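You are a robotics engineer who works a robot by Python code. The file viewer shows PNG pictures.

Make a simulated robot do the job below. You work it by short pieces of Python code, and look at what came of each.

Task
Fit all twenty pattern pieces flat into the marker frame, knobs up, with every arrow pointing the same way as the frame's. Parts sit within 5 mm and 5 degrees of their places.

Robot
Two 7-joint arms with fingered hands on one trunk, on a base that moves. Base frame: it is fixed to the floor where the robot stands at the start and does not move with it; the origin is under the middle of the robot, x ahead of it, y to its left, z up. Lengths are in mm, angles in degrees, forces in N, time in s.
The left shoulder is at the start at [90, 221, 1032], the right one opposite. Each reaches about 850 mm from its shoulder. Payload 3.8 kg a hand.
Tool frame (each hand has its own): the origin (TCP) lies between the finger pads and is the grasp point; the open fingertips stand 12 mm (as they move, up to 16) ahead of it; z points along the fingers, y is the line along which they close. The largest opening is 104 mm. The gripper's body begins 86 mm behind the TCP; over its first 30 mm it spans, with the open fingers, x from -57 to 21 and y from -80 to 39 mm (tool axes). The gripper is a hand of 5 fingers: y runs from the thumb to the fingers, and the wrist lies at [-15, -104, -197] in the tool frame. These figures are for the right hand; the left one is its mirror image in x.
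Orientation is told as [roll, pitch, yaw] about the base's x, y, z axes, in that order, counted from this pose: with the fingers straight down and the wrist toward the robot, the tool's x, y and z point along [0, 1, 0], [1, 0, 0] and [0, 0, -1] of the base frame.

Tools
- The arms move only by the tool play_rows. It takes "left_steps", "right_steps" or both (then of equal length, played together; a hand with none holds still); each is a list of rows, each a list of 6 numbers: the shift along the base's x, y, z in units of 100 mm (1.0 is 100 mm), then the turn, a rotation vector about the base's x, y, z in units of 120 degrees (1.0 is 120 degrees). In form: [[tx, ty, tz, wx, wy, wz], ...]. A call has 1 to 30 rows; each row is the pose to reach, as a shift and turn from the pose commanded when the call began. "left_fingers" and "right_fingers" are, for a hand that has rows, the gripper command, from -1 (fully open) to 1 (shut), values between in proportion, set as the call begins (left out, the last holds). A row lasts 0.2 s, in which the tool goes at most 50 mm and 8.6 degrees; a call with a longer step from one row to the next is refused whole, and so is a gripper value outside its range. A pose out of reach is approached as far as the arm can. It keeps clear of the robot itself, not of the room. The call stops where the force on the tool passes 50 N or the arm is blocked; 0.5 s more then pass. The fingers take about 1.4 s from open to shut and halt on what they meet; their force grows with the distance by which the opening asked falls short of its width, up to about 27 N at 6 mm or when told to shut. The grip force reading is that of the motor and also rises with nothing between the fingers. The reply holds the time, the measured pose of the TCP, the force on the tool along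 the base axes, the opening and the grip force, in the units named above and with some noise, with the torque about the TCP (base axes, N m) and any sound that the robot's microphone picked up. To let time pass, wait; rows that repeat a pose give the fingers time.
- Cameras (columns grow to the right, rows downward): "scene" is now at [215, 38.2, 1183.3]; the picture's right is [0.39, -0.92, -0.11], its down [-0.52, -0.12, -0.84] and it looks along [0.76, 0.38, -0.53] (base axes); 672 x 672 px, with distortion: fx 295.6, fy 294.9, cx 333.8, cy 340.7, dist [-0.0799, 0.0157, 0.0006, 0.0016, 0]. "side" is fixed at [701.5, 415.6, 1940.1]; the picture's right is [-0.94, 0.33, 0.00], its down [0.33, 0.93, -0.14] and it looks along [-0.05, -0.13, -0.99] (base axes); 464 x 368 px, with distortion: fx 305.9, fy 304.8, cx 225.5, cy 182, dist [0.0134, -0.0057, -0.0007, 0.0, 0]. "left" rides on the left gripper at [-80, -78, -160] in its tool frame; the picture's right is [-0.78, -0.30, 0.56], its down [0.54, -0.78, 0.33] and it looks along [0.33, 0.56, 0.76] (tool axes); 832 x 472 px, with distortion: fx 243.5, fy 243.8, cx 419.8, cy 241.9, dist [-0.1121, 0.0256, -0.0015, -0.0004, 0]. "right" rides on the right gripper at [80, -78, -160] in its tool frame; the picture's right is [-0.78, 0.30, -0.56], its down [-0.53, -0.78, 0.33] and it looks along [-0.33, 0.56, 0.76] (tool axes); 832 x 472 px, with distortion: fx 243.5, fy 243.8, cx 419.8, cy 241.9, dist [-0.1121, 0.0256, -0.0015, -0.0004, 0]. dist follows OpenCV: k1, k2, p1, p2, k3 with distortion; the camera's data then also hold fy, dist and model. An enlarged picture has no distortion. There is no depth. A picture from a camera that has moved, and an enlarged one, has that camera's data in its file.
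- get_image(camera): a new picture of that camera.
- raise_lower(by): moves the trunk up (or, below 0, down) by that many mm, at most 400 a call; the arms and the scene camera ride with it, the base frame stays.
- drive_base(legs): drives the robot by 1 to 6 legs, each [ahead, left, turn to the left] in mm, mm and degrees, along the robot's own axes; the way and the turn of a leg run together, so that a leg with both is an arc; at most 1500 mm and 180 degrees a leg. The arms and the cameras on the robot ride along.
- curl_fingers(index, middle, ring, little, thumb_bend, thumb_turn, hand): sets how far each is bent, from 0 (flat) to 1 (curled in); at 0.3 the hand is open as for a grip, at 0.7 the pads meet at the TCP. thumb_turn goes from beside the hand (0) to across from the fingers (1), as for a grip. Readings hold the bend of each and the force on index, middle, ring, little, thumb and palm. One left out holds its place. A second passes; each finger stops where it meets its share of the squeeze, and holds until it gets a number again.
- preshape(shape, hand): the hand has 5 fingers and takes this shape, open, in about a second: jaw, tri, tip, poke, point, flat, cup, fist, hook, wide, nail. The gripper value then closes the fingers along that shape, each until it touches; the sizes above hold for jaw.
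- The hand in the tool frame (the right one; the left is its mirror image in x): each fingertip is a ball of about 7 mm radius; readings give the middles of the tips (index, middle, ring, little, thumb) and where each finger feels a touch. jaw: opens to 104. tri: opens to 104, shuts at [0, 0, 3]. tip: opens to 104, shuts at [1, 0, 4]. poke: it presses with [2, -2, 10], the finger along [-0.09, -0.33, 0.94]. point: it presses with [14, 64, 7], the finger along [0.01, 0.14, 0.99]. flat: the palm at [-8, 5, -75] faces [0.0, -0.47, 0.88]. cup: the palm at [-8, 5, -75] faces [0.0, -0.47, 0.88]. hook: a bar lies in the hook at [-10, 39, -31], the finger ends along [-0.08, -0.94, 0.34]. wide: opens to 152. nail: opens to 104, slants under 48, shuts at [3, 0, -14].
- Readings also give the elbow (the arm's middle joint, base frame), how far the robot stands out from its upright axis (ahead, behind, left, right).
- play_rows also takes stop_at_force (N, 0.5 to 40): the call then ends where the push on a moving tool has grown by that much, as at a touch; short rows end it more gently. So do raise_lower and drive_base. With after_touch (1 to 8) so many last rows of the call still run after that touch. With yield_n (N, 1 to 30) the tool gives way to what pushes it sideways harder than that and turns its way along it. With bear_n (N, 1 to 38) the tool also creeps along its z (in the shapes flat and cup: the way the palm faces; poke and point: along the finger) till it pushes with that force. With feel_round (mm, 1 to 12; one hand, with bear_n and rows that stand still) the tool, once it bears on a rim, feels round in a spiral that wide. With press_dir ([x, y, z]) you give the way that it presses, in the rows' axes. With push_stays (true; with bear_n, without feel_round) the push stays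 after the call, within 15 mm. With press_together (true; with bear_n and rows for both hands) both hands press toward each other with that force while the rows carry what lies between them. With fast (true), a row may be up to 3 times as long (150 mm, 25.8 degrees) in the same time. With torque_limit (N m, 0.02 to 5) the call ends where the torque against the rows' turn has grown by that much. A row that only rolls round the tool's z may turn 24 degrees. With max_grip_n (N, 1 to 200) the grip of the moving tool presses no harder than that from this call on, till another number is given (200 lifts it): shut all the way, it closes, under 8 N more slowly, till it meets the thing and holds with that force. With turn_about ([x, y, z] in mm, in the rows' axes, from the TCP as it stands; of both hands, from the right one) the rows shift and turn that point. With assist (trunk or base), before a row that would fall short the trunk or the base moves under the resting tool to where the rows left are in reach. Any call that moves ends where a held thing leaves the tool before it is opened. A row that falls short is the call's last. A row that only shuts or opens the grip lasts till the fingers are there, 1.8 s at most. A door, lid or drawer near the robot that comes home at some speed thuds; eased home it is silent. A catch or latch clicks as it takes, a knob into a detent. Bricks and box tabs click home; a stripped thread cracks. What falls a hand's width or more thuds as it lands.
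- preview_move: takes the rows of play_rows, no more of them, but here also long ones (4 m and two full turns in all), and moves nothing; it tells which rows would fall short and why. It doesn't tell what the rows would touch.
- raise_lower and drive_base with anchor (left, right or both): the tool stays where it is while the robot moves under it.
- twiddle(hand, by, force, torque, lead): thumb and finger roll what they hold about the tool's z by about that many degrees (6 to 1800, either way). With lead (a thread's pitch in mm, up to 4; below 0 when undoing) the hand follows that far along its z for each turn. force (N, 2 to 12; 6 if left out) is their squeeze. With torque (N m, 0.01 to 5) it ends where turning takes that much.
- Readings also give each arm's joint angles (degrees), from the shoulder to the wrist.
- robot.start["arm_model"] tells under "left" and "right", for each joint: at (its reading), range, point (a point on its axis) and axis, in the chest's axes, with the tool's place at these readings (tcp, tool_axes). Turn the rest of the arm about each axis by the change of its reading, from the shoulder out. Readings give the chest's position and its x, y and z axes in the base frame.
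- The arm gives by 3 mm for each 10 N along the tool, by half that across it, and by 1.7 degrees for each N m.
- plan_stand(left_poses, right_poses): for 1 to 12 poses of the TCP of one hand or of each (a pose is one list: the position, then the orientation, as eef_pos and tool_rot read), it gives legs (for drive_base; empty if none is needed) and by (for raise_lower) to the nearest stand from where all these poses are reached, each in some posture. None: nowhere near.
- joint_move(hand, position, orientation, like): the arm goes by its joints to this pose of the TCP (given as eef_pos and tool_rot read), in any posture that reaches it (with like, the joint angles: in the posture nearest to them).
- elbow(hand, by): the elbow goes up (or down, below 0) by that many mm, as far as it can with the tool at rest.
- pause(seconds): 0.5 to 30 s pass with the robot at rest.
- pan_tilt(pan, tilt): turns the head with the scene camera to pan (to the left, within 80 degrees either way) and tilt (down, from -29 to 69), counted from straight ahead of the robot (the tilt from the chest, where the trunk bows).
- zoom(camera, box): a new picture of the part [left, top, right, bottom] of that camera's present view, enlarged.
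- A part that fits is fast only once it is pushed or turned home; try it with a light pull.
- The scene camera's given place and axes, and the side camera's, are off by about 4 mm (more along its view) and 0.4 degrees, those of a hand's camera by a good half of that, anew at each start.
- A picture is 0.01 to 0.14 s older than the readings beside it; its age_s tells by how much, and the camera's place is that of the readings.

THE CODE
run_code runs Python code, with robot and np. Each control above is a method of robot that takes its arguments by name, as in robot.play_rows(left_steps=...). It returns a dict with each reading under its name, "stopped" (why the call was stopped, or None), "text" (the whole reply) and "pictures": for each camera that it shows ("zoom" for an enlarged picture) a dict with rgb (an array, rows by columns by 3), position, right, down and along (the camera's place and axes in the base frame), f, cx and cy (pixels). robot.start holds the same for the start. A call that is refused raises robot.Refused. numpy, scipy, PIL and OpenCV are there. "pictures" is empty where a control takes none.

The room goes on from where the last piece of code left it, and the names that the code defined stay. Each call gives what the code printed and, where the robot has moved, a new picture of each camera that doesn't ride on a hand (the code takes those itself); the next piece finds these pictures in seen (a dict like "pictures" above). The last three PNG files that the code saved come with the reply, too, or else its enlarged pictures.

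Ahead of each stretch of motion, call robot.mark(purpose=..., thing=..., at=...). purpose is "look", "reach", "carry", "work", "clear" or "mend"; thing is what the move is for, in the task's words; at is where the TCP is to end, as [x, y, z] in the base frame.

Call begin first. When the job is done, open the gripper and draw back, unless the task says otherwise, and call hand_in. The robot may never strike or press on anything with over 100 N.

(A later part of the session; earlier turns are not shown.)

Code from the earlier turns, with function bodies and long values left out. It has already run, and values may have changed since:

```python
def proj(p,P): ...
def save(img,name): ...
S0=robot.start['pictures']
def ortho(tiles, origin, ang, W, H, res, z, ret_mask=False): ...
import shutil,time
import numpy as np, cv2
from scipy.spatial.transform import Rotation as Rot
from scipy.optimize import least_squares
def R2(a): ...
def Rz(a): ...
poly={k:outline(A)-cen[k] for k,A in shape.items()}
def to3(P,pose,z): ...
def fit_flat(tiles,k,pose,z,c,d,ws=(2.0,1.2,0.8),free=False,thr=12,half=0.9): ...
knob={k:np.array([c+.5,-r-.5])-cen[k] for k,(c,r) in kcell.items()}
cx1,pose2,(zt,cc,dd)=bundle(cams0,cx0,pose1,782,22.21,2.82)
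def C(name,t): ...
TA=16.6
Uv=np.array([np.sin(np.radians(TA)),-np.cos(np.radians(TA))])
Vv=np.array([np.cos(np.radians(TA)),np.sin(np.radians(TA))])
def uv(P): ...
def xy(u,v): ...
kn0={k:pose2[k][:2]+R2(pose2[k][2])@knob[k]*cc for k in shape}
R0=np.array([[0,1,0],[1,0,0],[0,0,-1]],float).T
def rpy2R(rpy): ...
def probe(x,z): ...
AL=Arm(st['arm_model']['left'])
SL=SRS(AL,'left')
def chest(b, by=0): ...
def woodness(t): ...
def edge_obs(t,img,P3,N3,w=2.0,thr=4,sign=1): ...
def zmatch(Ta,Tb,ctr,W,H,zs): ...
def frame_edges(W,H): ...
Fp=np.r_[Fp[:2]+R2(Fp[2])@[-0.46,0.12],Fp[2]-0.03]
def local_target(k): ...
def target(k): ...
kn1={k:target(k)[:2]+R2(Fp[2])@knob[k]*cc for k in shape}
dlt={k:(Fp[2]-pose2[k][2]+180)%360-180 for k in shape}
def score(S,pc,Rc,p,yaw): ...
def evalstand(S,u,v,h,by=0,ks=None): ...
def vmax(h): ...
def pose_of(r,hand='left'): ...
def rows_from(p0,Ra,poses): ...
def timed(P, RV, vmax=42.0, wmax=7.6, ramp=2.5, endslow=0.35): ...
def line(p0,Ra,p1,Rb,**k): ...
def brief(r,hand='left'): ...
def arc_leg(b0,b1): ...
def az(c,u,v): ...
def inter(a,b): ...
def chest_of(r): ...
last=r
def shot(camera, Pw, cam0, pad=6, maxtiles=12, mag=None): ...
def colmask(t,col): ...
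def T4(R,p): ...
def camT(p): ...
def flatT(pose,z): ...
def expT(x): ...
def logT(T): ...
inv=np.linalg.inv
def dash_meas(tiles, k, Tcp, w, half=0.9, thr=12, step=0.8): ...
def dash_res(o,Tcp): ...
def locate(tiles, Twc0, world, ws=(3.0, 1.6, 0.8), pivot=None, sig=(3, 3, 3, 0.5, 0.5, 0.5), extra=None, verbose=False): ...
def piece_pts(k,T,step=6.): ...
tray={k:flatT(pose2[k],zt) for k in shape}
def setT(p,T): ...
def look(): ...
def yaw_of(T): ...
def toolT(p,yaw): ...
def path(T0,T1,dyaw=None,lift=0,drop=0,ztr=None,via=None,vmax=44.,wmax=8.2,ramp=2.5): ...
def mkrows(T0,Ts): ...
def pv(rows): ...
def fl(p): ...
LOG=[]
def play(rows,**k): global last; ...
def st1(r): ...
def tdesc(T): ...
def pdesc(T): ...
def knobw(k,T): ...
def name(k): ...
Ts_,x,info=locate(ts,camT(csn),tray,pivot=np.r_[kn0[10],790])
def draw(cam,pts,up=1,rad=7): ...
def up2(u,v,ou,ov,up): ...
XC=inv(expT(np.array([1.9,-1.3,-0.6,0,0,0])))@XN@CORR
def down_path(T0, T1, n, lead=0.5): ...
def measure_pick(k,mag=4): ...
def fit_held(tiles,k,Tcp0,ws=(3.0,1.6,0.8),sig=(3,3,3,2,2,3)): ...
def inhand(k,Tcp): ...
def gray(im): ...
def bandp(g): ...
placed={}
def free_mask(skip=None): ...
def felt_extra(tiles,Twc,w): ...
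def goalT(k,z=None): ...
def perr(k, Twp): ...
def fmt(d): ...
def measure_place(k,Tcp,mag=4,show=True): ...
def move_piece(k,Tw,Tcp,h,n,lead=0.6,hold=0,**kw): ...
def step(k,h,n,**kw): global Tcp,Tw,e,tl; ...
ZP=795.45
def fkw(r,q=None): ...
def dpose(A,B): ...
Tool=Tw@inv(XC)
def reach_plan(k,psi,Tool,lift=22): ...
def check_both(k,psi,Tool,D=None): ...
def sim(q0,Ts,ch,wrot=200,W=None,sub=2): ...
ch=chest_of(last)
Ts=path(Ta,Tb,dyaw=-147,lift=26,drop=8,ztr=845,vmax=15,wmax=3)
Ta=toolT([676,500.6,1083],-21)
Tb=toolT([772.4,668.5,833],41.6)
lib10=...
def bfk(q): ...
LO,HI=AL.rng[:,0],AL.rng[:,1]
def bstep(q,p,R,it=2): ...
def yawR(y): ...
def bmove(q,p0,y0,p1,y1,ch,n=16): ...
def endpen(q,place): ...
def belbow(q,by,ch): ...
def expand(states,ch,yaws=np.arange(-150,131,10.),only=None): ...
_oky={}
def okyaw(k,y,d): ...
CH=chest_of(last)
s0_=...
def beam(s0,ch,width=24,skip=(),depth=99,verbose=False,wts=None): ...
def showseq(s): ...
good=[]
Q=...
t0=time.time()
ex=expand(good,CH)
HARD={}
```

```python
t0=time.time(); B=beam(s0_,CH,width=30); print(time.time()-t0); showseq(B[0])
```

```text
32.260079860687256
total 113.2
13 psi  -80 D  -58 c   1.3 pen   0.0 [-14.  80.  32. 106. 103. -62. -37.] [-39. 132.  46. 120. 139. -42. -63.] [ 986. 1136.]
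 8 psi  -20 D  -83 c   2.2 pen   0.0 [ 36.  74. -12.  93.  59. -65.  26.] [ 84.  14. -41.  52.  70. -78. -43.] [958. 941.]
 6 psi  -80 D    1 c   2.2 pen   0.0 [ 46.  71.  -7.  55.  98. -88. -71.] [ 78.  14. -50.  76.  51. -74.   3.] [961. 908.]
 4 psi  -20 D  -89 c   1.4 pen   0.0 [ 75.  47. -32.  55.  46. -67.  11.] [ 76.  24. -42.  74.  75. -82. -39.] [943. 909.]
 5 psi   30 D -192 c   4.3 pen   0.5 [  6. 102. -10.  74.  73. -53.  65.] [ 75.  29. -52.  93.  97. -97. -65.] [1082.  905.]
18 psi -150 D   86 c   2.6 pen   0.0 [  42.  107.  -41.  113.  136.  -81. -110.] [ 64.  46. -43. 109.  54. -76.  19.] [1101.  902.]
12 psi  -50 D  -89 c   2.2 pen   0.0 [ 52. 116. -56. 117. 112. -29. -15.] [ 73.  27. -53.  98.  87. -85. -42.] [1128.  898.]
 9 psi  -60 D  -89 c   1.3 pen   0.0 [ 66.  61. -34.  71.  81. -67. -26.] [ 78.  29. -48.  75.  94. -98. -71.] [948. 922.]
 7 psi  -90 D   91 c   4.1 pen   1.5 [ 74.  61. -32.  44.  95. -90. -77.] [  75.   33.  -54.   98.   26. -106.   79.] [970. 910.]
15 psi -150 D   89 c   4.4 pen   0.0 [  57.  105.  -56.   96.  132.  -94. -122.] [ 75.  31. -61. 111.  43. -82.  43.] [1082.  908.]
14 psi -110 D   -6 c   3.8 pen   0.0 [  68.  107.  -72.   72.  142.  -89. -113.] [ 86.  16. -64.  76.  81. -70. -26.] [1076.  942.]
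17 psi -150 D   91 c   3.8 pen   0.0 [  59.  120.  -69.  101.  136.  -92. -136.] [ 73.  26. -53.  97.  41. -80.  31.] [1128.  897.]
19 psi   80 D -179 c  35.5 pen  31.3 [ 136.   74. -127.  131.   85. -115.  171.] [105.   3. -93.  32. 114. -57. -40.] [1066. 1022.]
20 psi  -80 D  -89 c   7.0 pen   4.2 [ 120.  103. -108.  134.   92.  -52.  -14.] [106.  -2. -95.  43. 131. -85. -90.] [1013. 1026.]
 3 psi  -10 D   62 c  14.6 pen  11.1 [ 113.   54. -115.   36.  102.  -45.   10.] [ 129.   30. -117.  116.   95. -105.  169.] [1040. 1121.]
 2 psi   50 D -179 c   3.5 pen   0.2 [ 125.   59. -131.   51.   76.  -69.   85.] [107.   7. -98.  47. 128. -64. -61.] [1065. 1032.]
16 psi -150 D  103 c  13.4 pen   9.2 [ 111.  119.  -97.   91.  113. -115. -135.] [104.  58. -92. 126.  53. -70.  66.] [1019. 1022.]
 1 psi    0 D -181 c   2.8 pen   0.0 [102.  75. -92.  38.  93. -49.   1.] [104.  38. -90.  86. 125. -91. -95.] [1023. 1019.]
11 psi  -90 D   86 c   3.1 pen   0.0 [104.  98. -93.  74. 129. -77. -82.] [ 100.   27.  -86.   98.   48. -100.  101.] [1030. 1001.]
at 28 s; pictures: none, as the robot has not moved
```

```python
class S: pass
S.Tool=Tool.copy(); S.cmd=Tool.copy(); S.trk=[]
def run(Ts,hold=0,check=True,**kw):
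    Ts=list(Ts)+[Ts[-1]]*hold; rows=mkrows(S.Tool,Ts)
    if check:
        ok,t=pv(rows)
        if not ok: raise RuntimeError(t)
    t0=last['time_s']; qa=np.array(last['left_joint angles']); r=play(rows,**kw)
    d=dpose(Ts[-1],S.Tool); S.cmd=T4(Rot.from_rotvec(np.radians(d[3:])).as_matrix()@S.cmd[:3,:3],S.cmd[:3,3]+d[:3]); S.aim=Ts[-1]; S.d=d; S.qa=qa; S.n=len(rows); S.dt=r['time_s']-t0
    print('> %d rows %.1fs'%(len(rows),S.dt),end=''); st1(r); return r
def track(Tool,tag):
    S.Tool=Tool; er=dpose(Tool,S.cmd); S.trk.append(dict(tag=tag,d=S.d,err=er,miss=dpose(Tool,S.aim),qa=S.qa,r=last,n=S.n,dt=S.dt,V=Tool))
    print('  [%s] cmd'%tag,S.d.round(2),'miss',dpose(Tool,S.aim).round(2),'abs',er.round(2))
def wide_tiles(): return [robot.zoom(camera='left',box=b)['pictures']['zoom'] for b in ([380,90,710,277],[380,270,710,457])]
def see_pick(k,tag,held=False):
    full,Tt,_=look(); Tc=Tt@XC
    tl=shot('left',piece_pts(k,tray[k]),setT(full,Tc),maxtiles=2,mag=4)
    near={j:tray[j] for j in tray if np.linalg.norm(tray[j][:2,3]-tray[k][:2,3])<200 and not (held and j==k)}
    if held:
        Tcp,inf=fit_held(tl,k,inv(S.Tool@XC)@tray[k],ws=(3.5,3,1.6,.8)); S.Tcp=Tcp; print('  held',inf,inhand(k,Tcp)); save(tl[0]['rgb'],'a.png'); return
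    Tw,x,info=locate(tl,Tc,near,pivot=Tt[:3,3],sig=(3,3,3,.3,.3,.3),ws=(4,3,1.6,.8))
    assert k in info and info[k][0]>60 and info[k][1]<0.1 and np.abs(x[:3]).max()<6,(x,info)
    track(Tw@inv(XC),tag); print('  knob in tool',(inv(S.Tool)@np.r_[knobw(k,tray[k]),1])[:3].round(2),x.round(1),info[k])
GZ=14.3; KOFF=np.array([0.0,-0.8])
def grasp_pose(k,yaw):
    T=toolT(np.r_[knobw(k,tray[k])[:2],zt+GZ],yaw); T[:3,3]-=T[:3,:2]@KOFF; return T
def do_reach(k,psi,hold=1):
    T1,Ts=reach_plan(k,psi,S.Tool)
    robot.mark(purpose='reach',thing=name(k),at=fl(grasp_pose(k,TA+psi)[:3,3]))
    run(Ts,hold=hold); see_pick(k,'reach')
def do_grasp(k,hold=0):
    run(down_path(S.Tool,grasp_pose(k,yaw_of(S.Tool)),3),hold=hold,check=False); see_pick(k,'down')
    kb=(inv(S.Tool)@np.r_[knobw(k,tray[k]),1])[:3]
    if abs(kb[0])>1.8 or abs(kb[1])>3.5 or not 12.4<kb[2]<16.2: raise RuntimeError('off the knob %s'%kb)
    do_close(k)
def do_close(k):
    run([S.Tool],check=False,left_fingers=1,max_grip_n=10); print('  ',last['left_finger forces']); see_pick(k,'close',held=True)
k=13
do_reach(k,-80,hold=2)
do_grasp(k)
```

```text
> 11 rows 2.4s  stop None t 30.3 F [-0.5, 0.7, -0.3] w 27.2 gf 0.0 q [-12.6, 79.2, 34.3, 106.7, 102.5, -66.1, -35.0] elbow z 987.9
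Traceback (most recent call last):
  File "code51", line 40, in <module>
    do_reach(k,-80,hold=2)
    ~~~~~~~~^^^^^^^^^^^^^^
  File "code51", line 31, in do_reach
    run(Ts,hold=hold); see_pick(k,'reach')
                       ~~~~~~~~^^^^^^^^^^^
  File "code51", line 23, in see_pick
    assert k in info and info[k][0]>60 and info[k][1]<0.1 and np.abs(x[:3]).max()<6,(x,info)
           ^^^^^^^^^^^^^^^^^^^^^^^^^^^^^^^^^^^^^^^^^^^^^^^^^^^^^^^^^^^^^^^^^^^^^^^^
AssertionError: (array([ 1.08099841,  0.68818996, -0.56467686,  0.22938752, -0.1179343 ,  0.04161979]), {8: (34, 0.03), 13: (15, 0.31), 19: (51, 0.02)})
at 30 s; pictures: scene, side, 245_zoom.png
```

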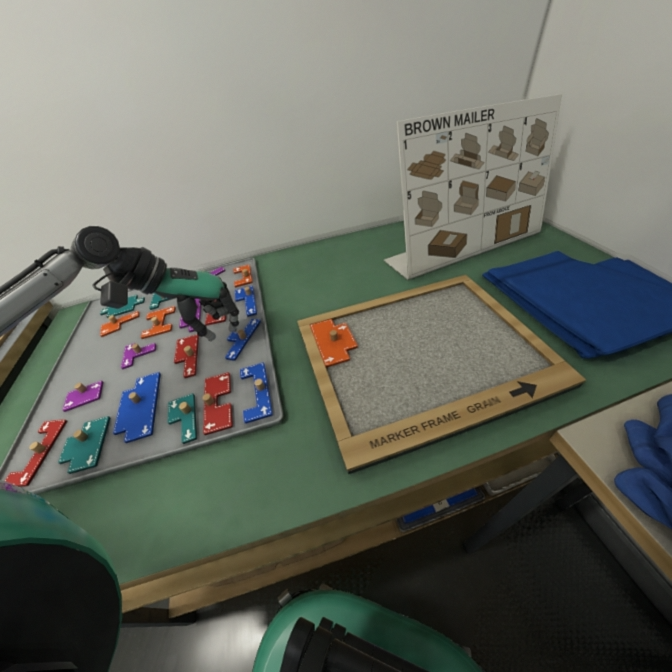

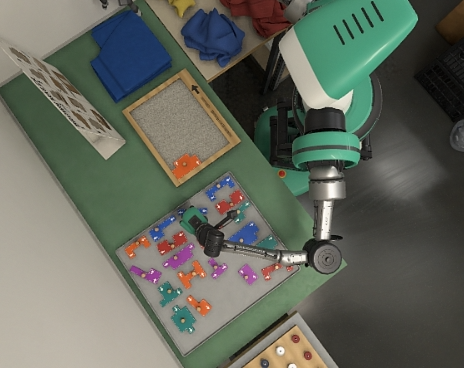

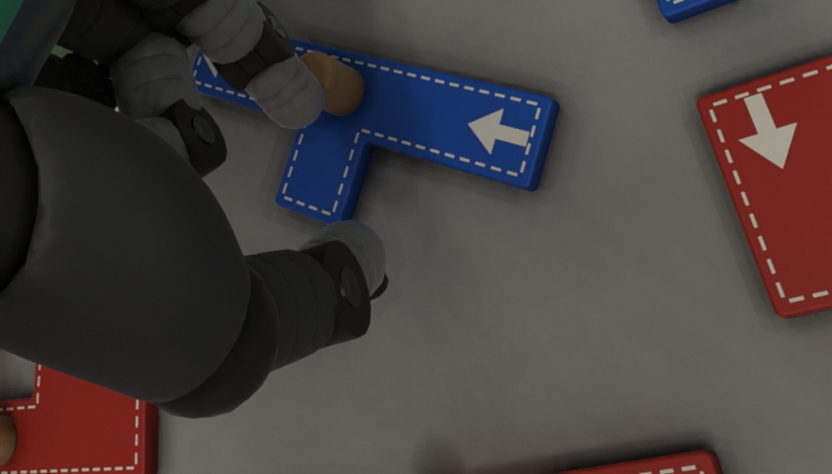

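```python
T1,Ts=reach_plan(13,-80,S.Tool)
for T in Ts: print(tdesc(T),uv(T[:3,3]).round(0))
Q=sim(LOG[-2]['left_joint angles'],Ts,CH); print(Q.round(0))
print(last['text'][:900])
fs=seen['scene']; csn=setT(fs,Ts_)
ts=shot('scene',np.concatenate([piece_pts(j,tray[j]) for j in (13,12,20,19,18,9,4,8)]),csn,maxtiles=4)
Tsc,x,info=locate(ts,Ts_,{j:tray[j] for j in tray if j!=13},pivot=np.r_[kn0[13],790]); print(x.round(2),info)
im=ortho([setT(t,Tsc) for t in ts],xy(-130,880),TA,260,420,0.4,zt)
for j in tray:
    P=uv(to3(poly[j]*cc,pose2[j],zt)); q=np.c_[(P[:,0]+130)/.4+im.shape[1]/2,-(P[:,1]-880)/.4+im.shape[0]/2]
    cv2.polylines(im,[q.round().astype(np.int32)],True,(255,255,0),1)
save(im,'a.png')
```

```text
[ 769.18  154.75  816.77   -0.85   -1.24 -104.19] [ 71. 781.]
[ 769.2   155.01  830.65   -0.85   -1.24 -104.12] [ 71. 781.]
[ 770.66  173.33  841.42   -0.77   -1.12 -100.29] [ 54. 788.]
[773.81 212.62 848.2   -0.61  -0.88 -92.54] [ 17. 802.]
[777.18 254.69 850.15  -0.44  -0.64 -84.39] [-22. 818.]
[780.55 296.81 848.52  -0.27  -0.39 -76.24] [-61. 833.]
[783.82 337.59 842.17  -0.1   -0.15 -68.21] [-100.  848.]
[785.56 359.37 831.39  -0.01  -0.01 -63.71] [-120.  855.]
[785.66 360.62 824.14   0.     0.   -63.4 ] [-121.  856.]
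[[-44. 126.  46.  93. 146. -54. -72.]
 [-42. 126.  47.  93. 146. -55. -71.]
 [-38. 122.  45.  96. 144. -55. -67.]
 [-31. 115.  40. 100. 138. -54. -60.]
 [-23. 106.  35. 103. 131. -55. -53.]
 [-15.  97.  30. 105. 121. -59. -45.]
 [-10.  85.  30. 106. 109. -65. -38.]
 [-10.  80.  32. 106. 103. -67. -35.]
 [-10.  79.  32. 106. 102. -66. -36.]]
time_s: 30.3
left_eef_pos: [783.3, 360.4, 825.8]
left_tool_rot: [0.1, 0.1, -63.4]
left_contact_force: [-0.5, 0.7, -0.3]
left_mean force: [-0.17, -0.12, -0.49]
left_ft_torque: [-0.04, 0.01, 0.03]
left_gripper_width: 27.2
left_gripper_force: 0.0
left_shape: tip
left_bend: [0.6, 0.93, 0.95, 0.96, 0.59, 1.0]
left_finger forces: [0.1, 0.0, 0.0, 0.0, 0.0, 0.0]
left_fingertips: [[0.2, 18.9, 4.4], [8.5, -3.8, -45.8], [25.0, -7.5, -55.4], [35.5, -7.7, -61.6], [-1.1, -19.3, 2.2]]
left_joint angles: [-12.6, 79.2, 34.3, 106.7, 102.5, -66.1, -35.0]
left_elbow: [457.2, 606.3, 987.9]
right_eef_pos: [784.9, -364.3, 1006.6]
right_tool_rot: [0.1, 0.0, -33.5]
right_contact_force: [0.0, 0.2, 0.4]
right_mean force: [-0.23, 0.18, -0.06]
right_ft_torque: [0.05, 0.0, 0.01]
right_gripper_width: 103.7
right_gripper_force: 0.1
right_shape: jaw
right_bend: [0.3, 0.3, 0.3, 0.3, 0.3, 0.97]
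right_finger forces: [0.1, 
[-0.13 -0.26  0.47  0.02 -0.    0.01] {3: (51, 0.08), 4: (185, 0.03), 6: (107, 0.04), 7: (116, 0.05), 8: (70, 0.07), 9: (266, 0.02), 12: (395, 0.04), 18: (190, 0.03), 19: (255, 0.02), 20: (302, 0.02)}
at 30 s; pictures: a.png
```

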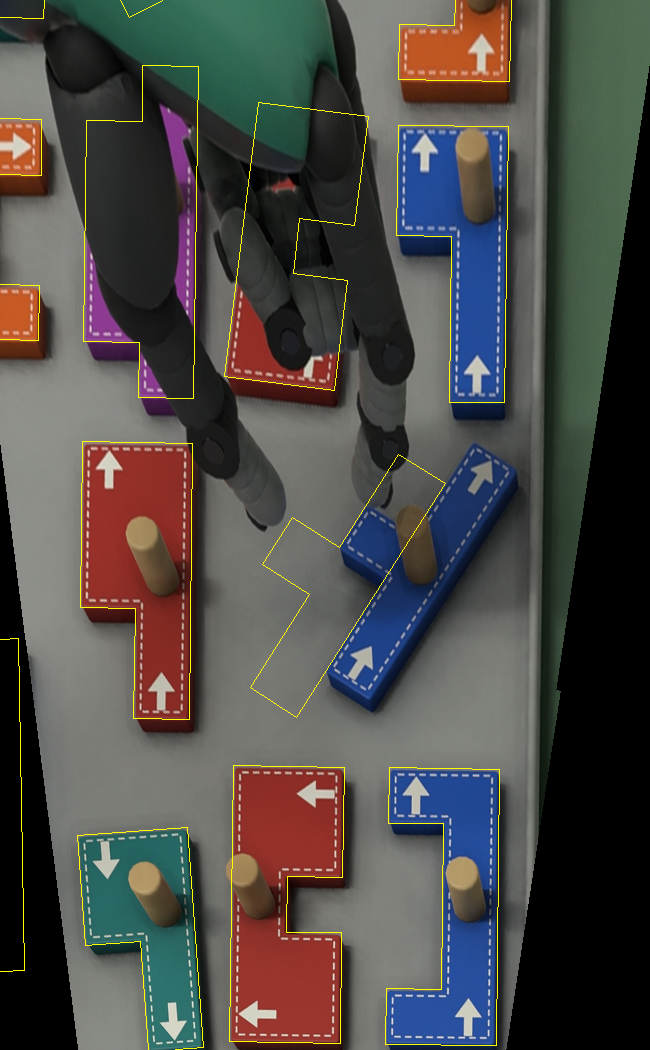

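```python
def path2(T0,T1,dyaw=None,zc=880,pre=2,post=1,vmax=42.,wmax=8.1,ramp=4,q0=None,jmax=9.):
    p0,p1=T0[:3,3],T1[:3,3]
    d=(yaw_of(T1)-yaw_of(T0)+180)%360-180
    if dyaw is not None: d+=360*np.round((dyaw-d)/360)
    res=Rot.from_matrix((Rz(d)@T0[:3,:3]).T@T1[:3,:3]).as_rotvec()
    def at(h,z): 
        p=p0+(p1-p0)*h; p[2]=z; return T4(Rz(d*h)@T0[:3,:3]@Rot.from_rotvec(res*h).as_matrix(),p)
    hs=np.linspace(0,1,41); rate=np.full(40,max(np.linalg.norm((p1-p0)[:2])/vmax,abs(d)/wmax)/40)
    if q0 is not None:
        Q=np.vstack([sim(q0,[at(0,zc)],CH)]); Q=np.vstack([Q,sim(Q[0],[at(h,zc) for h in hs[1:]],CH)])
        rate=np.maximum(rate,np.abs(np.diff(Q,axis=0)).max(1)/jmax)
    s=np.r_[0,np.cumsum(rate)]; L=s[-1]; n=3
    while True:
        i=np.arange(n)+0.5; w=np.sin(np.pi/2*np.clip(np.minimum(i/(ramp-0.5),(n-i)/(ramp+0.5)),0,1))**1.3
        if w.sum()>=L: break
        n+=1
    H=np.r_[np.zeros(pre),np.interp(np.cumsum(w)/w.sum()*L,s,hs),np.ones(post)]; N=len(H); t=np.arange(1,N+1)
    sm=lambda u:(lambda v:v*v*(3-2*v))(np.clip(u,0,1))
    nr=min(5.5,N/2); nf=min(6,N/2)
    z=p0[2]+(zc-p0[2])*sm(t/nr)+(p1[2]-zc)*sm((t-(N-nf))/nf)
    return [at(h,zz) for h,zz in zip(H,z)]
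def reach_plan(k,psi,Tool):
    T1=grasp_pose(k,TA+psi); T1[2,3]=zt+42
    y0=(yaw_of(Tool)-TA+230)%360-230
    return T1,path2(Tool,T1,dyaw=psi-y0,zc=885,q0=last['left_joint angles'])
def refit_tray(k,tiles,guess):
    best=None
    for dth in (-6,-3,0,3,6):
        p,inf=fit_flat(tiles,k,guess+[0,0,dth],zt,cc,dd,ws=(3,2.5,1.6,.8),half=1.1)
        if inf and (best is None or inf['n']>best[1]['n']): best=(p,inf)
    return best
g=pose2[13].copy(); g[:2]+=Uv*31+Vv*4
p,inf=refit_tray(13,[setT(t,Tsc) for t in ts],g); print(p,inf,p-pose2[13])
pose2[13]=p; tray[13]=flatT(p,zt); kn0[13]=knobw(13,tray[13])[:2]; dlt[13]=(Fp[2]-p[2]+180)%360-180
see_pick(13,'reach')
# check the first piece with the side camera
def side_fit(ks,z=None):
    z=ZP if z is None else z; out={}
    cam=C('side',S0['side']); Pw=np.concatenate([piece_pts(j,placed[j]) for j in ks])
    T=[C('side',t) for t in shot('side',Pw,cam,pad=4,maxtiles=8)]
    for j in ks:
        pd=pdesc(placed[j]); p,inf=fit_flat(T,j,pd[[0,1,5]],z,cc,dd,ws=(2,1.2,.8)); out[j]=(flatT(p,z),inf)
        if inf: print('  side',j,fmt(perr(j,flatT(p,z))),'n',inf['n'],'mad %.2f'%inf['mad'])
    return out,T
o,T=side_fit([10]); print('  hand',fmt(perr(10,placed[10])))
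```

```text
[801.22670792 337.54177204 -16.23635692] {'n': 250, 'mad': 0.04124877825014295, 'c': np.float64(22.101259657795193), 'd': np.float64(2.8125344368163754)} [ 14.55573935 -26.62422398  -0.37791984]
  [reach] cmd [ 16.49 205.87  16.07   1.35  -0.73  40.8 ] miss [-1.84  0.74  0.25  0.13 -0.05  0.09] abs [-1.84  0.74  0.25  0.13 -0.05  0.09]
  knob in tool [ 2.28 31.86 35.5 ] [ 1.   1.  -0.   0.1 -0.   0. ] (148, 0.01)
  side 10 dx=-0.05 dy=0.46 dz=0.0 rx=0.0 ry=0.0 rz=0.14 worst=0.54 zlo=0.0 zhi=0.0 n 227 mad 0.03
  hand dx=-0.2 dy=0.29 dz=0.01 rx=-0.03 ry=-0.0 rz=0.11 worst=0.36 zlo=-0.02 zhi=0.03
at 30 s; pictures: 250_zoom.png, 251_zoom.png
```

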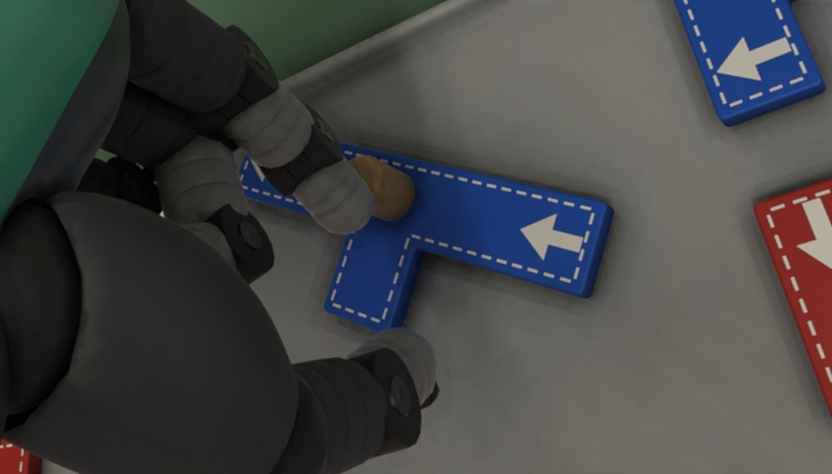

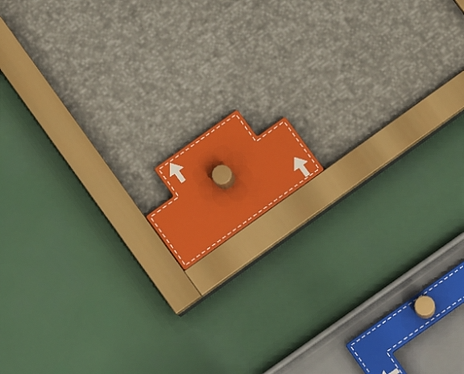

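```python
placed[10]=o[10][0]
k=13
T1=grasp_pose(k,yaw_of(S.Tool)); T1[2,3]=zt+35
robot.mark(purpose='mend',thing=name(k),at=fl(grasp_pose(k,yaw_of(S.Tool))[:3,3]))
Ts=[T4(T1[:3,:3],S.Tool[:3,3]+(T1[:3,3]-S.Tool[:3,3])*u) for u in (0.2,0.55,0.85,1.0)]
run(Ts); see_pick(k,'reach')
robot.mark(purpose='reach',thing=name(k),at=fl(grasp_pose(k,yaw_of(S.Tool))[:3,3]))
do_grasp(k)
```

```text
> 4 rows 1.1s  stop None t 31.4 F [0.0, -0.2, 0.2] w 27.2 gf 0.1 q [-13.0, 90.7, 27.6, 104.0, 109.9, -56.4, -34.5] elbow z 1035.3
  [reach] cmd [ 16.74 -28.08  -0.55  -0.13   0.05   0.  ] miss [ 0.81  0.95 -0.45  0.17  0.08 -0.08] abs [-1.03  1.69 -0.2   0.3   0.03  0.01]
  knob in tool [-1.16 -0.2  34.55] [-1.1  2.2  0.4 -0.1  0.  -0. ] (177, 0.02)
> 3 rows 1.0s  stop None t 32.4 F [0.5, 0.3, -0.1] w 27.2 gf 0.0 q [-14.3, 90.3, 25.9, 104.2, 110.0, -53.4, -35.7] elbow z 1030.4
  [down] cmd [ -0.82  -0.95 -20.25  -0.17  -0.08   0.  ] miss [-0.36 -1.55  1.61 -0.33  0.04  0.06] abs [-1.39  0.14  1.41 -0.02  0.07  0.07]
  knob in tool [ 1.07 -2.1  15.89] [-0.7  2.8  0.5 -0.   0.1 -0. ] (133, 0.02)
> 1 rows 1.3s  stop None t 33.7 F [0.3, 1.0, -0.3] w 9.8 gf 10.0 q [-14.2, 90.3, 25.9, 104.2, 110.0, -53.4, -35.7] elbow z 1030.4
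   [6.1, 0.0, 0.0, 0.1, 6.1, 0.0]
  held {'n': 123, 'mad': 0.005, 'sd': [0.07, 0.07, 0.22, 0.42, 0.3, 0.02], 'x': [0.34, -0.29, 0.16, -0.17, 0.05, -0.46]} knob base in tool [ 1.09 -1.65 15.74] tilt [-0.03  0.19]
at 34 s; pictures: scene, side, a.png
```

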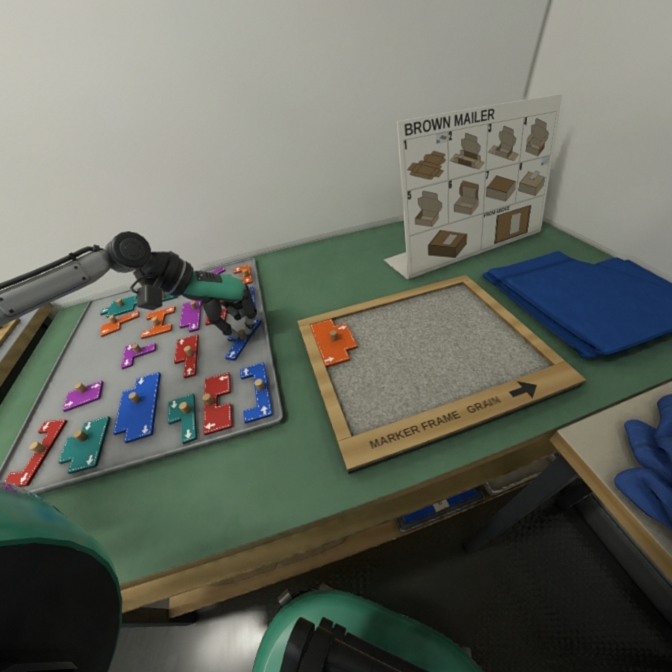

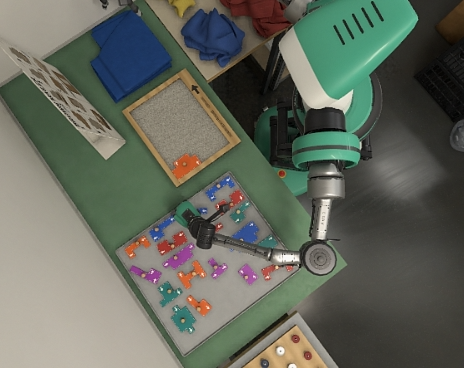

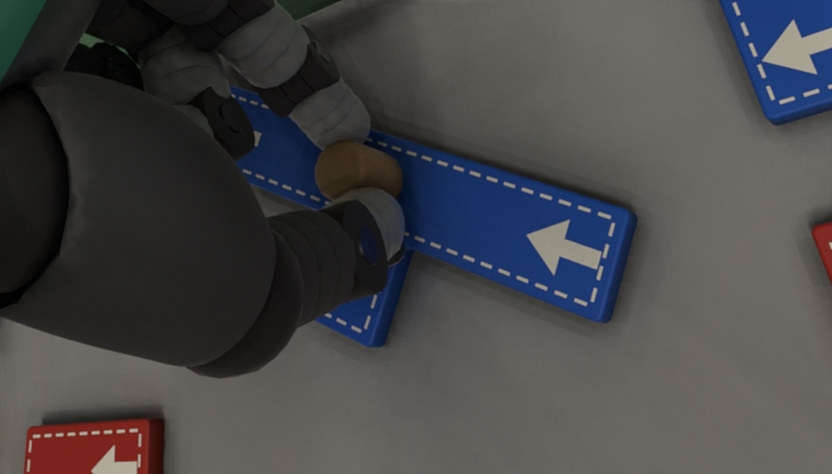

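```python
S.Tsc=Tsc.copy()
def fit_multi(views,k,Twp0,ws=(2.5,1.4,0.8),sig=(3,3,3,2,2,3)):
    K=T4(np.eye(3),np.r_[knob[k]*cc,0]); Ki=inv(K); x=np.zeros(6); TT=lambda x:Twp0@K@expT(x)@Ki
    for w in ws:
        ob=[]
        for tiles,Twc,s_,half in views:
            o=dash_meas(tiles,k,inv(Twc)@TT(x),w,half=half)
            ob.append((o,inv(Twc),s_) if o is not None and len(o[0])>=8 else None)
        r=least_squares(lambda x:np.concatenate([dash_res(o[0],o[1]@TT(x))/o[2] for o in ob if o]+[x/np.array(sig)]),x,loss='cauchy',f_scale=max(1,w*2.5)); x=r.x
    cov=np.linalg.inv(r.jac.T@r.jac)
    return TT(x),dict(v=[(len(o[0][0]),round(float(np.median(np.abs(dash_res(o[0],o[1]@TT(x))))),2)) if o else None for o in ob],sd=np.sqrt(np.diag(cov)).round(2).tolist(),x=x.round(2).tolist())
def scene_view(k,Twp):
    cam=setT(S0['scene'],S.Tsc); q=proj(cam,Twp[:3,3])[0]; s_=112
    b=[int(np.clip(q[0]-s_/2,0,672-s_)),int(np.clip(q[1]-s_/2,0,672-s_))]
    t=robot.zoom(camera='scene',box=b+[b[0]+s_,b[1]+s_])['pictures']['zoom']
    t2=robot.zoom(camera='scene',box=[305,270,555,460])['pictures']['zoom']
    T,x,info=locate([t,t2],S.Tsc,placed,pivot=Twp[:3,3],extra=felt_extra,sig=(1.5,1.5,1.5,.1,.1,.1),ws=(2,1.0))
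    S.Tsc=T; return [t],T,x,info
def see_place(k,tag,scene=True,wide_search=False):
    full,Tt,_=look(); Tc=Tt@XC; cam=setT(full,Tc)
    tl=shot('left',piece_pts(k,Tc@S.Tcp),cam,maxtiles=2,mag=4); al=tl+wide_tiles()
    Tw,x,info=locate(al,Tc,placed,pivot=Tt[:3,3],extra=felt_extra,sig=(3,3,3,.3,.3,.3),ws=(4,2.5,1.4,.8))
    Tcp,inf=fit_held(tl,k,S.Tcp,ws=(4,3.5,3,1.6,.8) if wide_search else (2.5,1.4,.8)); Twp=Tw@Tcp
    track(Tw@inv(XC),tag); print('  cam',x.round(1),info); e1=perr(k,Twp)
    if scene:
        ts,Tsc_,xs,infs=scene_view(k,Twp)
        Twp,inf=fit_multi([(tl,Tw,0.08,0.9),(ts,Tsc_,0.12,1.1)],k,Twp); Tcp=inv(Tw)@Twp
        print('  scene',xs.round(1),len(infs),infs.get('felt'),'| hand only',fmt(e1)); S.ts=ts
    sh=logT(inv(S.Tcp@T4(np.eye(3),np.r_[knob[k]*cc,0]))@Tcp@T4(np.eye(3),np.r_[knob[k]*cc,0]))
    S.Tcp=Tcp; S.Tw=Tw; S.Twp=Twp; S.tl=al; S.e=perr(k,Twp); print('  held',inf,'slip',sh.round(2)); print('  ERR',fmt(S.e))
    h=tl[0]['rgb']
    if scene: h=np.hstack([h,cv2.resize(ts[0]['rgb'],(474,474),interpolation=cv2.INTER_AREA)])
    save((255*(h/255.)**0.8),'a.png'); return S.e
HC=31
def do_carry(k,D=None,hold=0):
    Ttp=XC@S.Tcp; T1=goalT(k,ZP+HC)@inv(Ttp)
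    Ts=path2(S.Tool,T1,dyaw=dlt[k] if D is None else D,zc=885,q0=last['left_joint angles'])
    robot.mark(purpose='carry',thing=name(k),at=fl((goalT(k)@inv(Ttp))[:3,3]))
    if len(Ts)+hold>30:
        ok,t=pv(mkrows(S.Tool,Ts[1::2]+Ts[-1:])); assert ok,t
        m=len(Ts)+hold-30; m=max(m,3); run(Ts[:m],check=False); S.Tool=Ts[m-1]; Ts=Ts[m:]
    run(Ts,hold=hold); tray.pop(k,None); return see_place(k,'carry',wide_search=True)
do_carry(13,hold=2)
```

```text
> 16 rows 3.4s  stop None t 37.1 F [0.1, -0.5, -0.5] w 7.9 gf 10.0 q [-34.5, 130.6, 48.5, 120.3, 140.4, -45.4, -59.1] elbow z 1146.1
  [carry] cmd [-195.74 -248.61   37.45    0.08   -0.16  -56.69] miss [-1.07  0.9  -0.48  0.12  0.12 -0.19] abs [-2.46  1.04  0.93  0.17  0.18 -0.12]
  cam [ 0.1 -0.  -0.5  0.   0.  -0. ] {10: (67, 0.08), 'felt': (130, 0.27)}
  scene [ 0.2 -0.2 -2.1  0.   0.1  0. ] 2 (556, 0.39) | hand only dx=-0.67 dy=-0.47 dz=30.61 rx=0.92 ry=0.83 rz=0.44 worst=0.91 zlo=29.63 zhi=31.6
  held {'v': [(135, 0.03), (127, 0.03)], 'sd': [0.02, 0.01, 0.03, 0.1, 0.04, 0.02], 'x': [0.32, -0.01, -0.52, 0.26, -0.2, -0.02]} slip [ 0.85  0.32 -0.43  1.25  0.49  0.61]
  ERR dx=-0.35 dy=-0.47 dz=30.09 rx=1.18 ry=0.64 rz=0.42 worst=0.87 zlo=29.25 zhi=30.93
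at 37 s; pictures: scene, side, a.png
```

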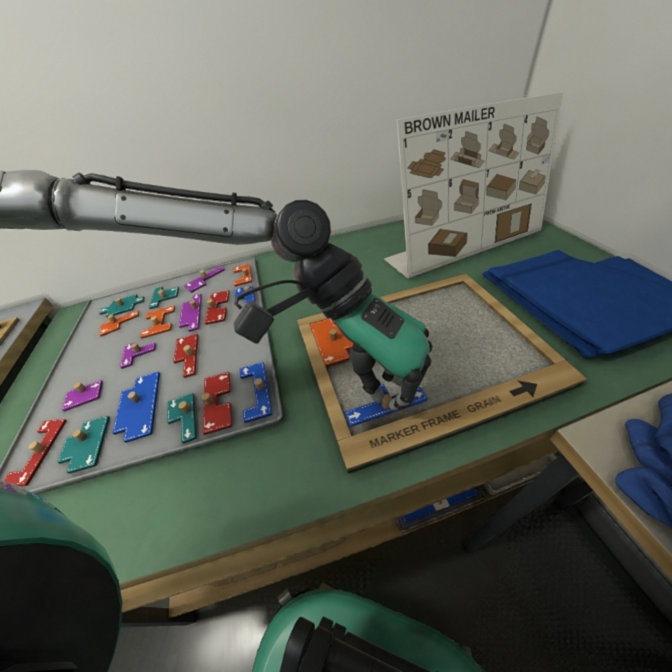

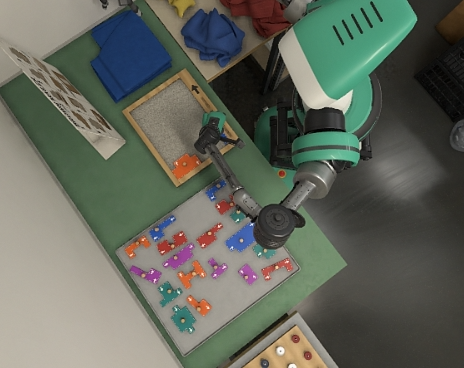

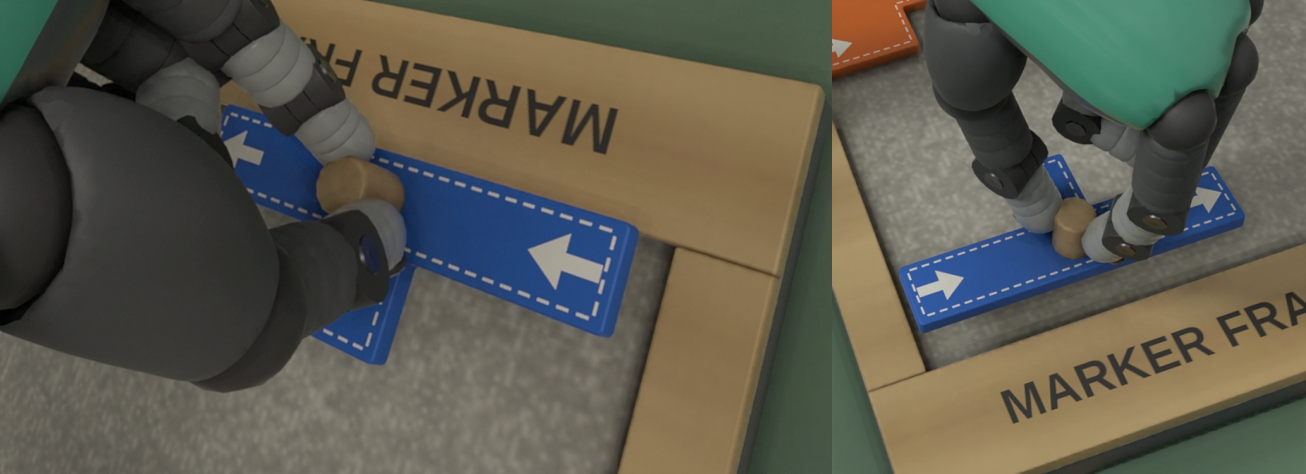

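```python
def lower(k,h,n,lead=0.5,hold=0,off=(0,0),tag='lower',scene=True,**kw):
    G=goalT(k,ZP+h); G[:2,3]+=R2(Fp[2])@np.array(off,float); T1=G@inv(XC@S.Tcp)
    run(down_path(S.Tool,T1,n,lead),hold=hold,check=False,**kw); return see_place(k,tag,scene=scene)
print(inhand(k,S.Tcp))
e=lower(13,11,4,hold=2); print(inhand(k,S.Tcp))
```

```text
knob base in tool [ 1.93 -1.3  16.17] tilt [-0.53  1.44]
> 6 rows 1.4s  stop None t 38.5 F [0.2, 0.1, -0.4] w 7.8 gf 9.9 q [-37.8, 130.2, 48.1, 119.6, 140.0, -43.4, -61.6] elbow z 1133.7
  [lower] cmd [  0.82   0.08 -19.05  -0.95   0.94  -0.41] miss [ 1.33 -0.84  0.13 -0.15 -0.1   0.41] abs [-1.13  0.2   1.05  0.01  0.07  0.28]
  cam [-0.8  2.3 -0.4 -0.   0.2  0. ] {10: (22, 0.1), 'felt': (98, 0.31)}
  scene [ 0.   0.  -0.1 -0.  -0.   0. ] 2 (616, 0.4) | hand only dx=0.9 dy=1.05 dz=11.64 rx=-0.21 ry=0.03 rz=0.44 worst=1.47 zlo=11.52 zhi=11.71
  held {'v': [(136, 0.03), (131, 0.03)], 'sd': [0.02, 0.01, 0.03, 0.1, 0.04, 0.02], 'x': [0.32, -0.01, -0.54, 0.23, -0.2, -0.02]} slip [-0.   -0.01 -0.02 -0.04  0.01  0.02]
  ERR dx=1.22 dy=1.04 dz=11.11 rx=0.01 ry=-0.17 rz=0.42 worst=1.45 zlo=10.94 zhi=11.27
knob base in tool [ 1.92 -1.29 16.19] tilt [-0.49  1.42]
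at 39 s; pictures: scene, side, a.png
```

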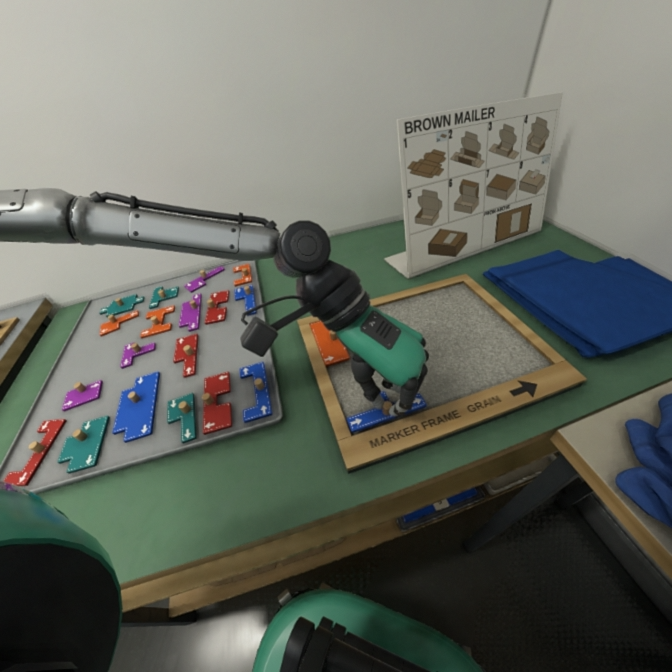

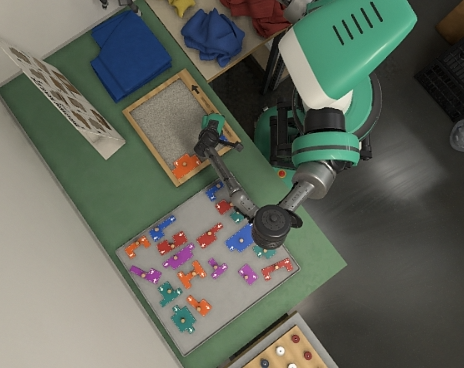

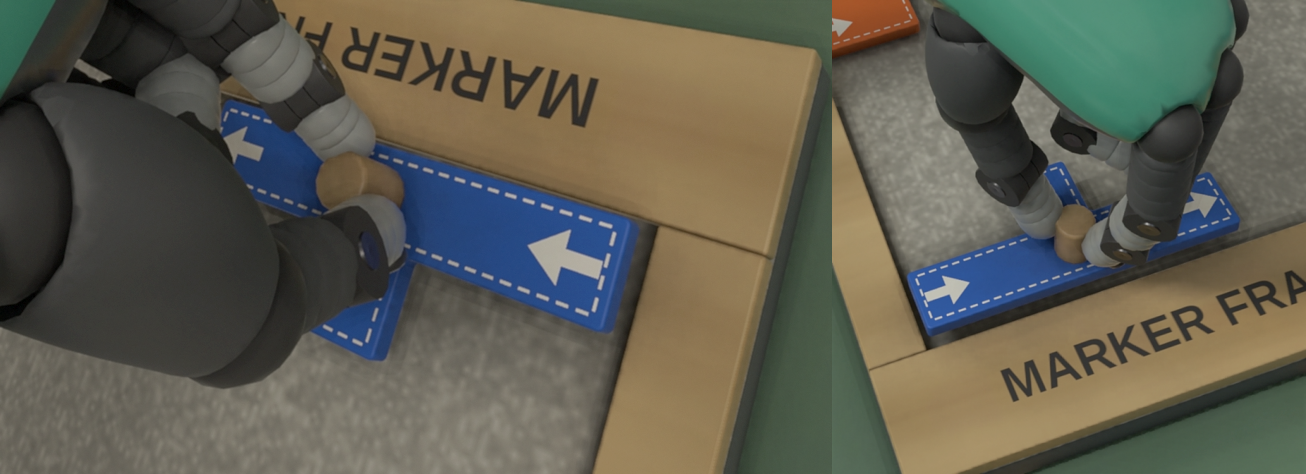

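```python
e=lower(13,8.6,2,hold=1)
```

```text
> 3 rows 0.9s  stop None t 39.4 F [0.4, -0.2, 0.0] w 8.2 gf 10.2 q [-38.1, 130.1, 48.1, 119.8, 139.8, -43.4, -62.0] elbow z 1132.1
  [lower] cmd [-1.33  0.84 -2.51  0.16  0.06 -0.42] miss [-0.64  0.62 -0.03 -0.17 -0.08 -0.08] abs [-1.77  0.82  1.02 -0.15 -0.01  0.19]
  cam [-1.3  2.8 -2.   0.   0.2 -0.1] {10: (18, 0.11), 'felt': (94, 0.23)}
  scene [-0. -0. -0. -0. -0.  0.] 2 (629, 0.38) | hand only dx=-1.61 dy=-0.8 dz=9.25 rx=0.42 ry=1.04 rz=4.28 worst=4.95 zlo=8.17 zhi=10.34
  held {'v': [(136, 0.02), (124, 0.01)], 'sd': [0.02, 0.01, 0.03, 0.1, 0.04, 0.01], 'x': [0.22, -0.04, -0.41, 0.2, -0.13, -0.0]} slip [-0.67 -0.39  0.27  0.57  1.12  4.35]
  ERR dx=-1.4 dy=-0.82 dz=8.84 rx=0.62 ry=0.91 rz=4.27 worst=4.96 zlo=7.84 zhi=9.83
at 39 s; pictures: scene, side, a.png
```

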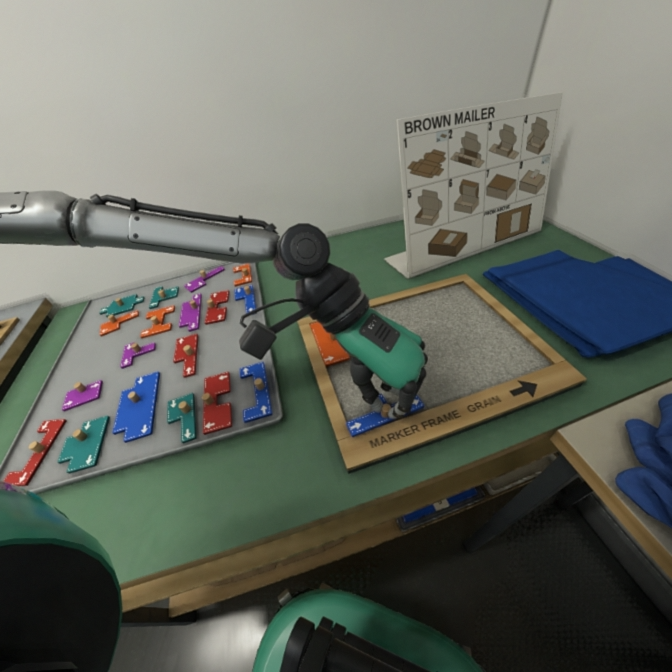

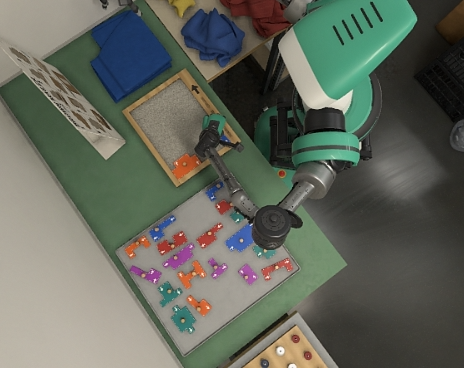

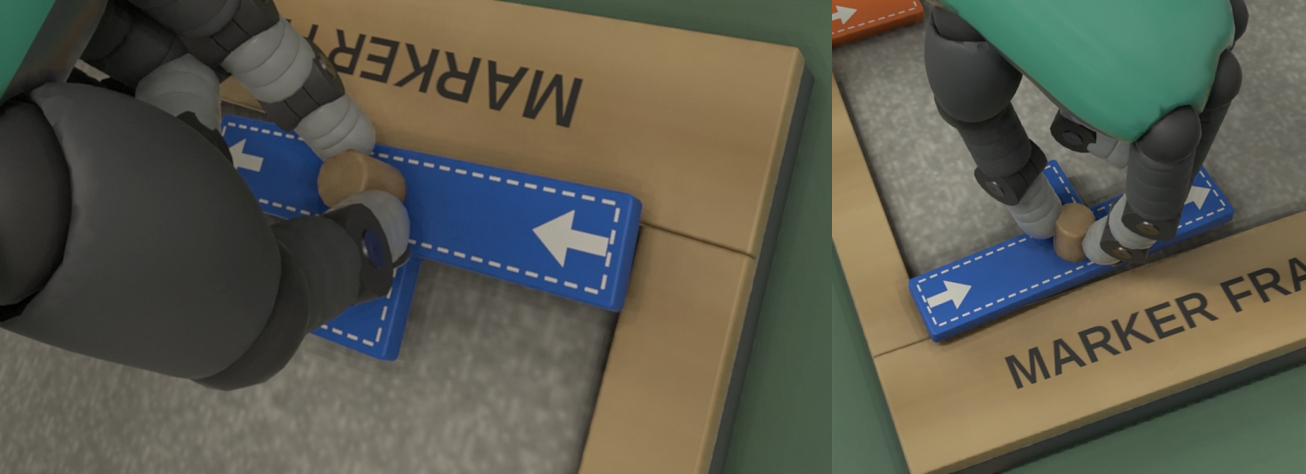

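```python
for r in LOG[-12:]:
    print(r['time_s'],r['left_gripper_width'],r['left_fingertips'][0],r['left_fingertips'][4],r['left_fingertips'][1],r['left_bend'],r['left_finger forces'],r.get('left_touch'),r['left_ft_torque'])
print(inhand(k,S.Tcp))
```

```text
22.8 10.9 [-1.1, 9.2, 4.3] [0.4, -12.7, 1.7] [8.0, -1.7, -59.2] [0.68, 1.0, 1.0, 1.0, 0.64, 1.0] [8.4, 0.1, 0.0, 0.0, 8.2, 0.1] [[-0.7, 4.4, 4.5], None, None, None, [-0.3, -8.7, 2.1]] [0.06, 0.03, 0.0]
24.5 10.9 [-1.1, 9.2, 4.3] [-1.2, -13.8, 2.3] [8.0, -1.7, -59.2] [0.68, 1.0, 1.0, 1.0, 0.64, 1.0] [8.7, 0.0, 0.0, 0.0, 8.8, 0.0] [[-1.1, 3.7, 3.3], None, None, None, [-0.8, -8.3, 1.2]] [0.01, -0.05, -0.03]
25.0 10.9 [-1.1, 9.2, 4.3] [-1.2, -13.8, 2.3] [8.0, -1.7, -59.2] [0.68, 1.0, 1.0, 1.0, 0.64, 1.0] [8.5, 0.0, 0.1, 0.0, 9.0, 0.1] [[-0.8, 4.7, 3.7], None, None, None, [-1.1, -8.0, 1.6]] [0.05, 0.01, -0.03]
26.3 10.9 [-1.1, 9.2, 4.3] [-0.6, -13.0, 1.8] [8.0, -1.7, -59.2] [0.68, 1.0, 1.0, 1.0, 0.64, 1.0] [9.0, 0.1, 0.0, 0.1, 8.4, 0.0] [[-1.6, 5.3, 3.9], None, None, None, [-0.6, -7.8, 2.2]] [-0.02, 0.02, 0.0]
27.9 26.8 [0.2, 18.9, 4.4] [-1.1, -19.3, 2.2] [8.0, -3.6, -50.9] [0.6, 0.95, 0.96, 0.98, 0.59, 1.0] [0.1, 0.0, 0.1, 0.0, 0.0, 0.1] None [-0.01, -0.01, -0.01]
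30.3 27.2 [0.2, 18.9, 4.4] [-1.1, -19.3, 2.2] [8.5, -3.8, -45.8] [0.6, 0.93, 0.95, 0.96, 0.59, 1.0] [0.1, 0.0, 0.0, 0.0, 0.0, 0.0] None [-0.04, 0.01, 0.03]
31.4 27.2 [0.2, 18.9, 4.4] [-1.1, -19.3, 2.2] [8.5, -3.8, -45.8] [0.6, 0.93, 0.95, 0.96, 0.59, 1.0] [0.0, 0.0, 0.0, 0.0, 0.0, 0.0] None [0.04, -0.02, 0.0]
32.4 27.2 [0.2, 18.9, 4.4] [-1.1, -19.3, 2.2] [8.5, -3.8, -45.8] [0.6, 0.93, 0.95, 0.96, 0.59, 1.0] [0.0, 0.1, 0.1, 0.0, 0.0, 0.0] None [-0.04, 0.02, -0.01]
33.7 9.8 [-0.9, 9.1, 4.3] [-0.4, -14.0, 2.4] [8.9, -4.0, -49.1] [0.68, 0.94, 0.96, 0.97, 0.65, 1.0] [6.1, 0.0, 0.0, 0.1, 6.1, 0.0] [[0.7, 4.4, 4.0], None, None, None, [0.2, -7.2, 3.1]] [0.03, 0.02, -0.01]
37.1 7.9 [-0.9, 9.1, 4.3] [0.2, -13.0, 3.0] [8.9, -2.1, -59.0] [0.68, 1.0, 1.0, 1.0, 0.65, 1.0] [8.9, 0.0, 0.0, 0.0, 9.1, 0.0] [[-0.1, 5.3, 4.9], None, None, None, [0.6, -7.3, 3.1]] [-0.02, 0.03, -0.02]
38.5 7.8 [-0.9, 9.1, 4.3] [0.2, -13.0, 3.0] [8.9, -2.1, -59.0] [0.68, 1.0, 1.0, 1.0, 0.65, 1.0] [8.8, 0.0, 0.0, 0.1, 9.0, 0.0] [[-0.3, 4.3, 3.3], None, None, None, [0.3, -8.0, 2.5]] [0.0, 0.0, -0.03]
39.4 8.2 [-0.9, 9.1, 4.3] [-0.5, -12.7, 0.9] [8.9, -2.1, -59.0] [0.68, 1.0, 1.0, 1.0, 0.65, 1.0] [9.5, 0.1, 0.0, 0.1, 9.6, 0.0] [[0.1, 5.1, 3.7], None, None, None, [-0.7, -8.1, 2.6]] [0.01, 0.02, -0.03]
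knob base in tool [ 1.16 -1.45 15.92] tilt [-0.02  2.57]
at 39 s; pictures: none, as the robot has not moved
```

```python
e=lower(13,9.3,3,lead=1.0,hold=1); print(inhand(k,S.Tcp))
```

```text
> 4 rows 0.9s  stop None t 40.3 F [0.3, -0.5, -0.8] w 8.2 gf 10.2 q [-40.7, 130.0, 50.5, 117.7, 141.6, -46.6, -67.6] elbow z 1122.1
  [lower] cmd [ 1.25 -0.7   0.47 -1.06  0.3  -4.27] miss [ 0.3  -0.48 -0.05 -0.04  0.02  0.18] abs [-1.47  0.34  0.97 -0.19  0.02  0.37]
  cam [-1.7  2.5 -2.1 -0.   0.3  0.3] {'felt': (110, 0.25)}
  scene [ 0.1 -0.  -0.   0.   0.  -0. ] 2 (620, 0.38) | hand only dx=0.35 dy=0.19 dz=9.65 rx=-0.19 ry=0.11 rz=0.21 worst=0.4 zlo=9.52 zhi=9.79
  held {'v': [(143, 0.01), (136, 0.03)], 'sd': [0.05, 0.01, 0.03, 0.14, 0.05, 0.01], 'x': [0.12, 0.01, 0.09, -0.15, 0.05, -0.02]} slip [-0.08  0.06  0.49 -0.31  0.18  0.02]
  ERR dx=0.47 dy=0.2 dz=9.75 rx=-0.33 ry=0.15 rz=0.2 worst=0.51 zlo=9.53 zhi=9.96
knob base in tool [ 1.14 -1.52 15.42] tilt [0.32 2.45]
at 40 s; pictures: scene, side, a.png
```

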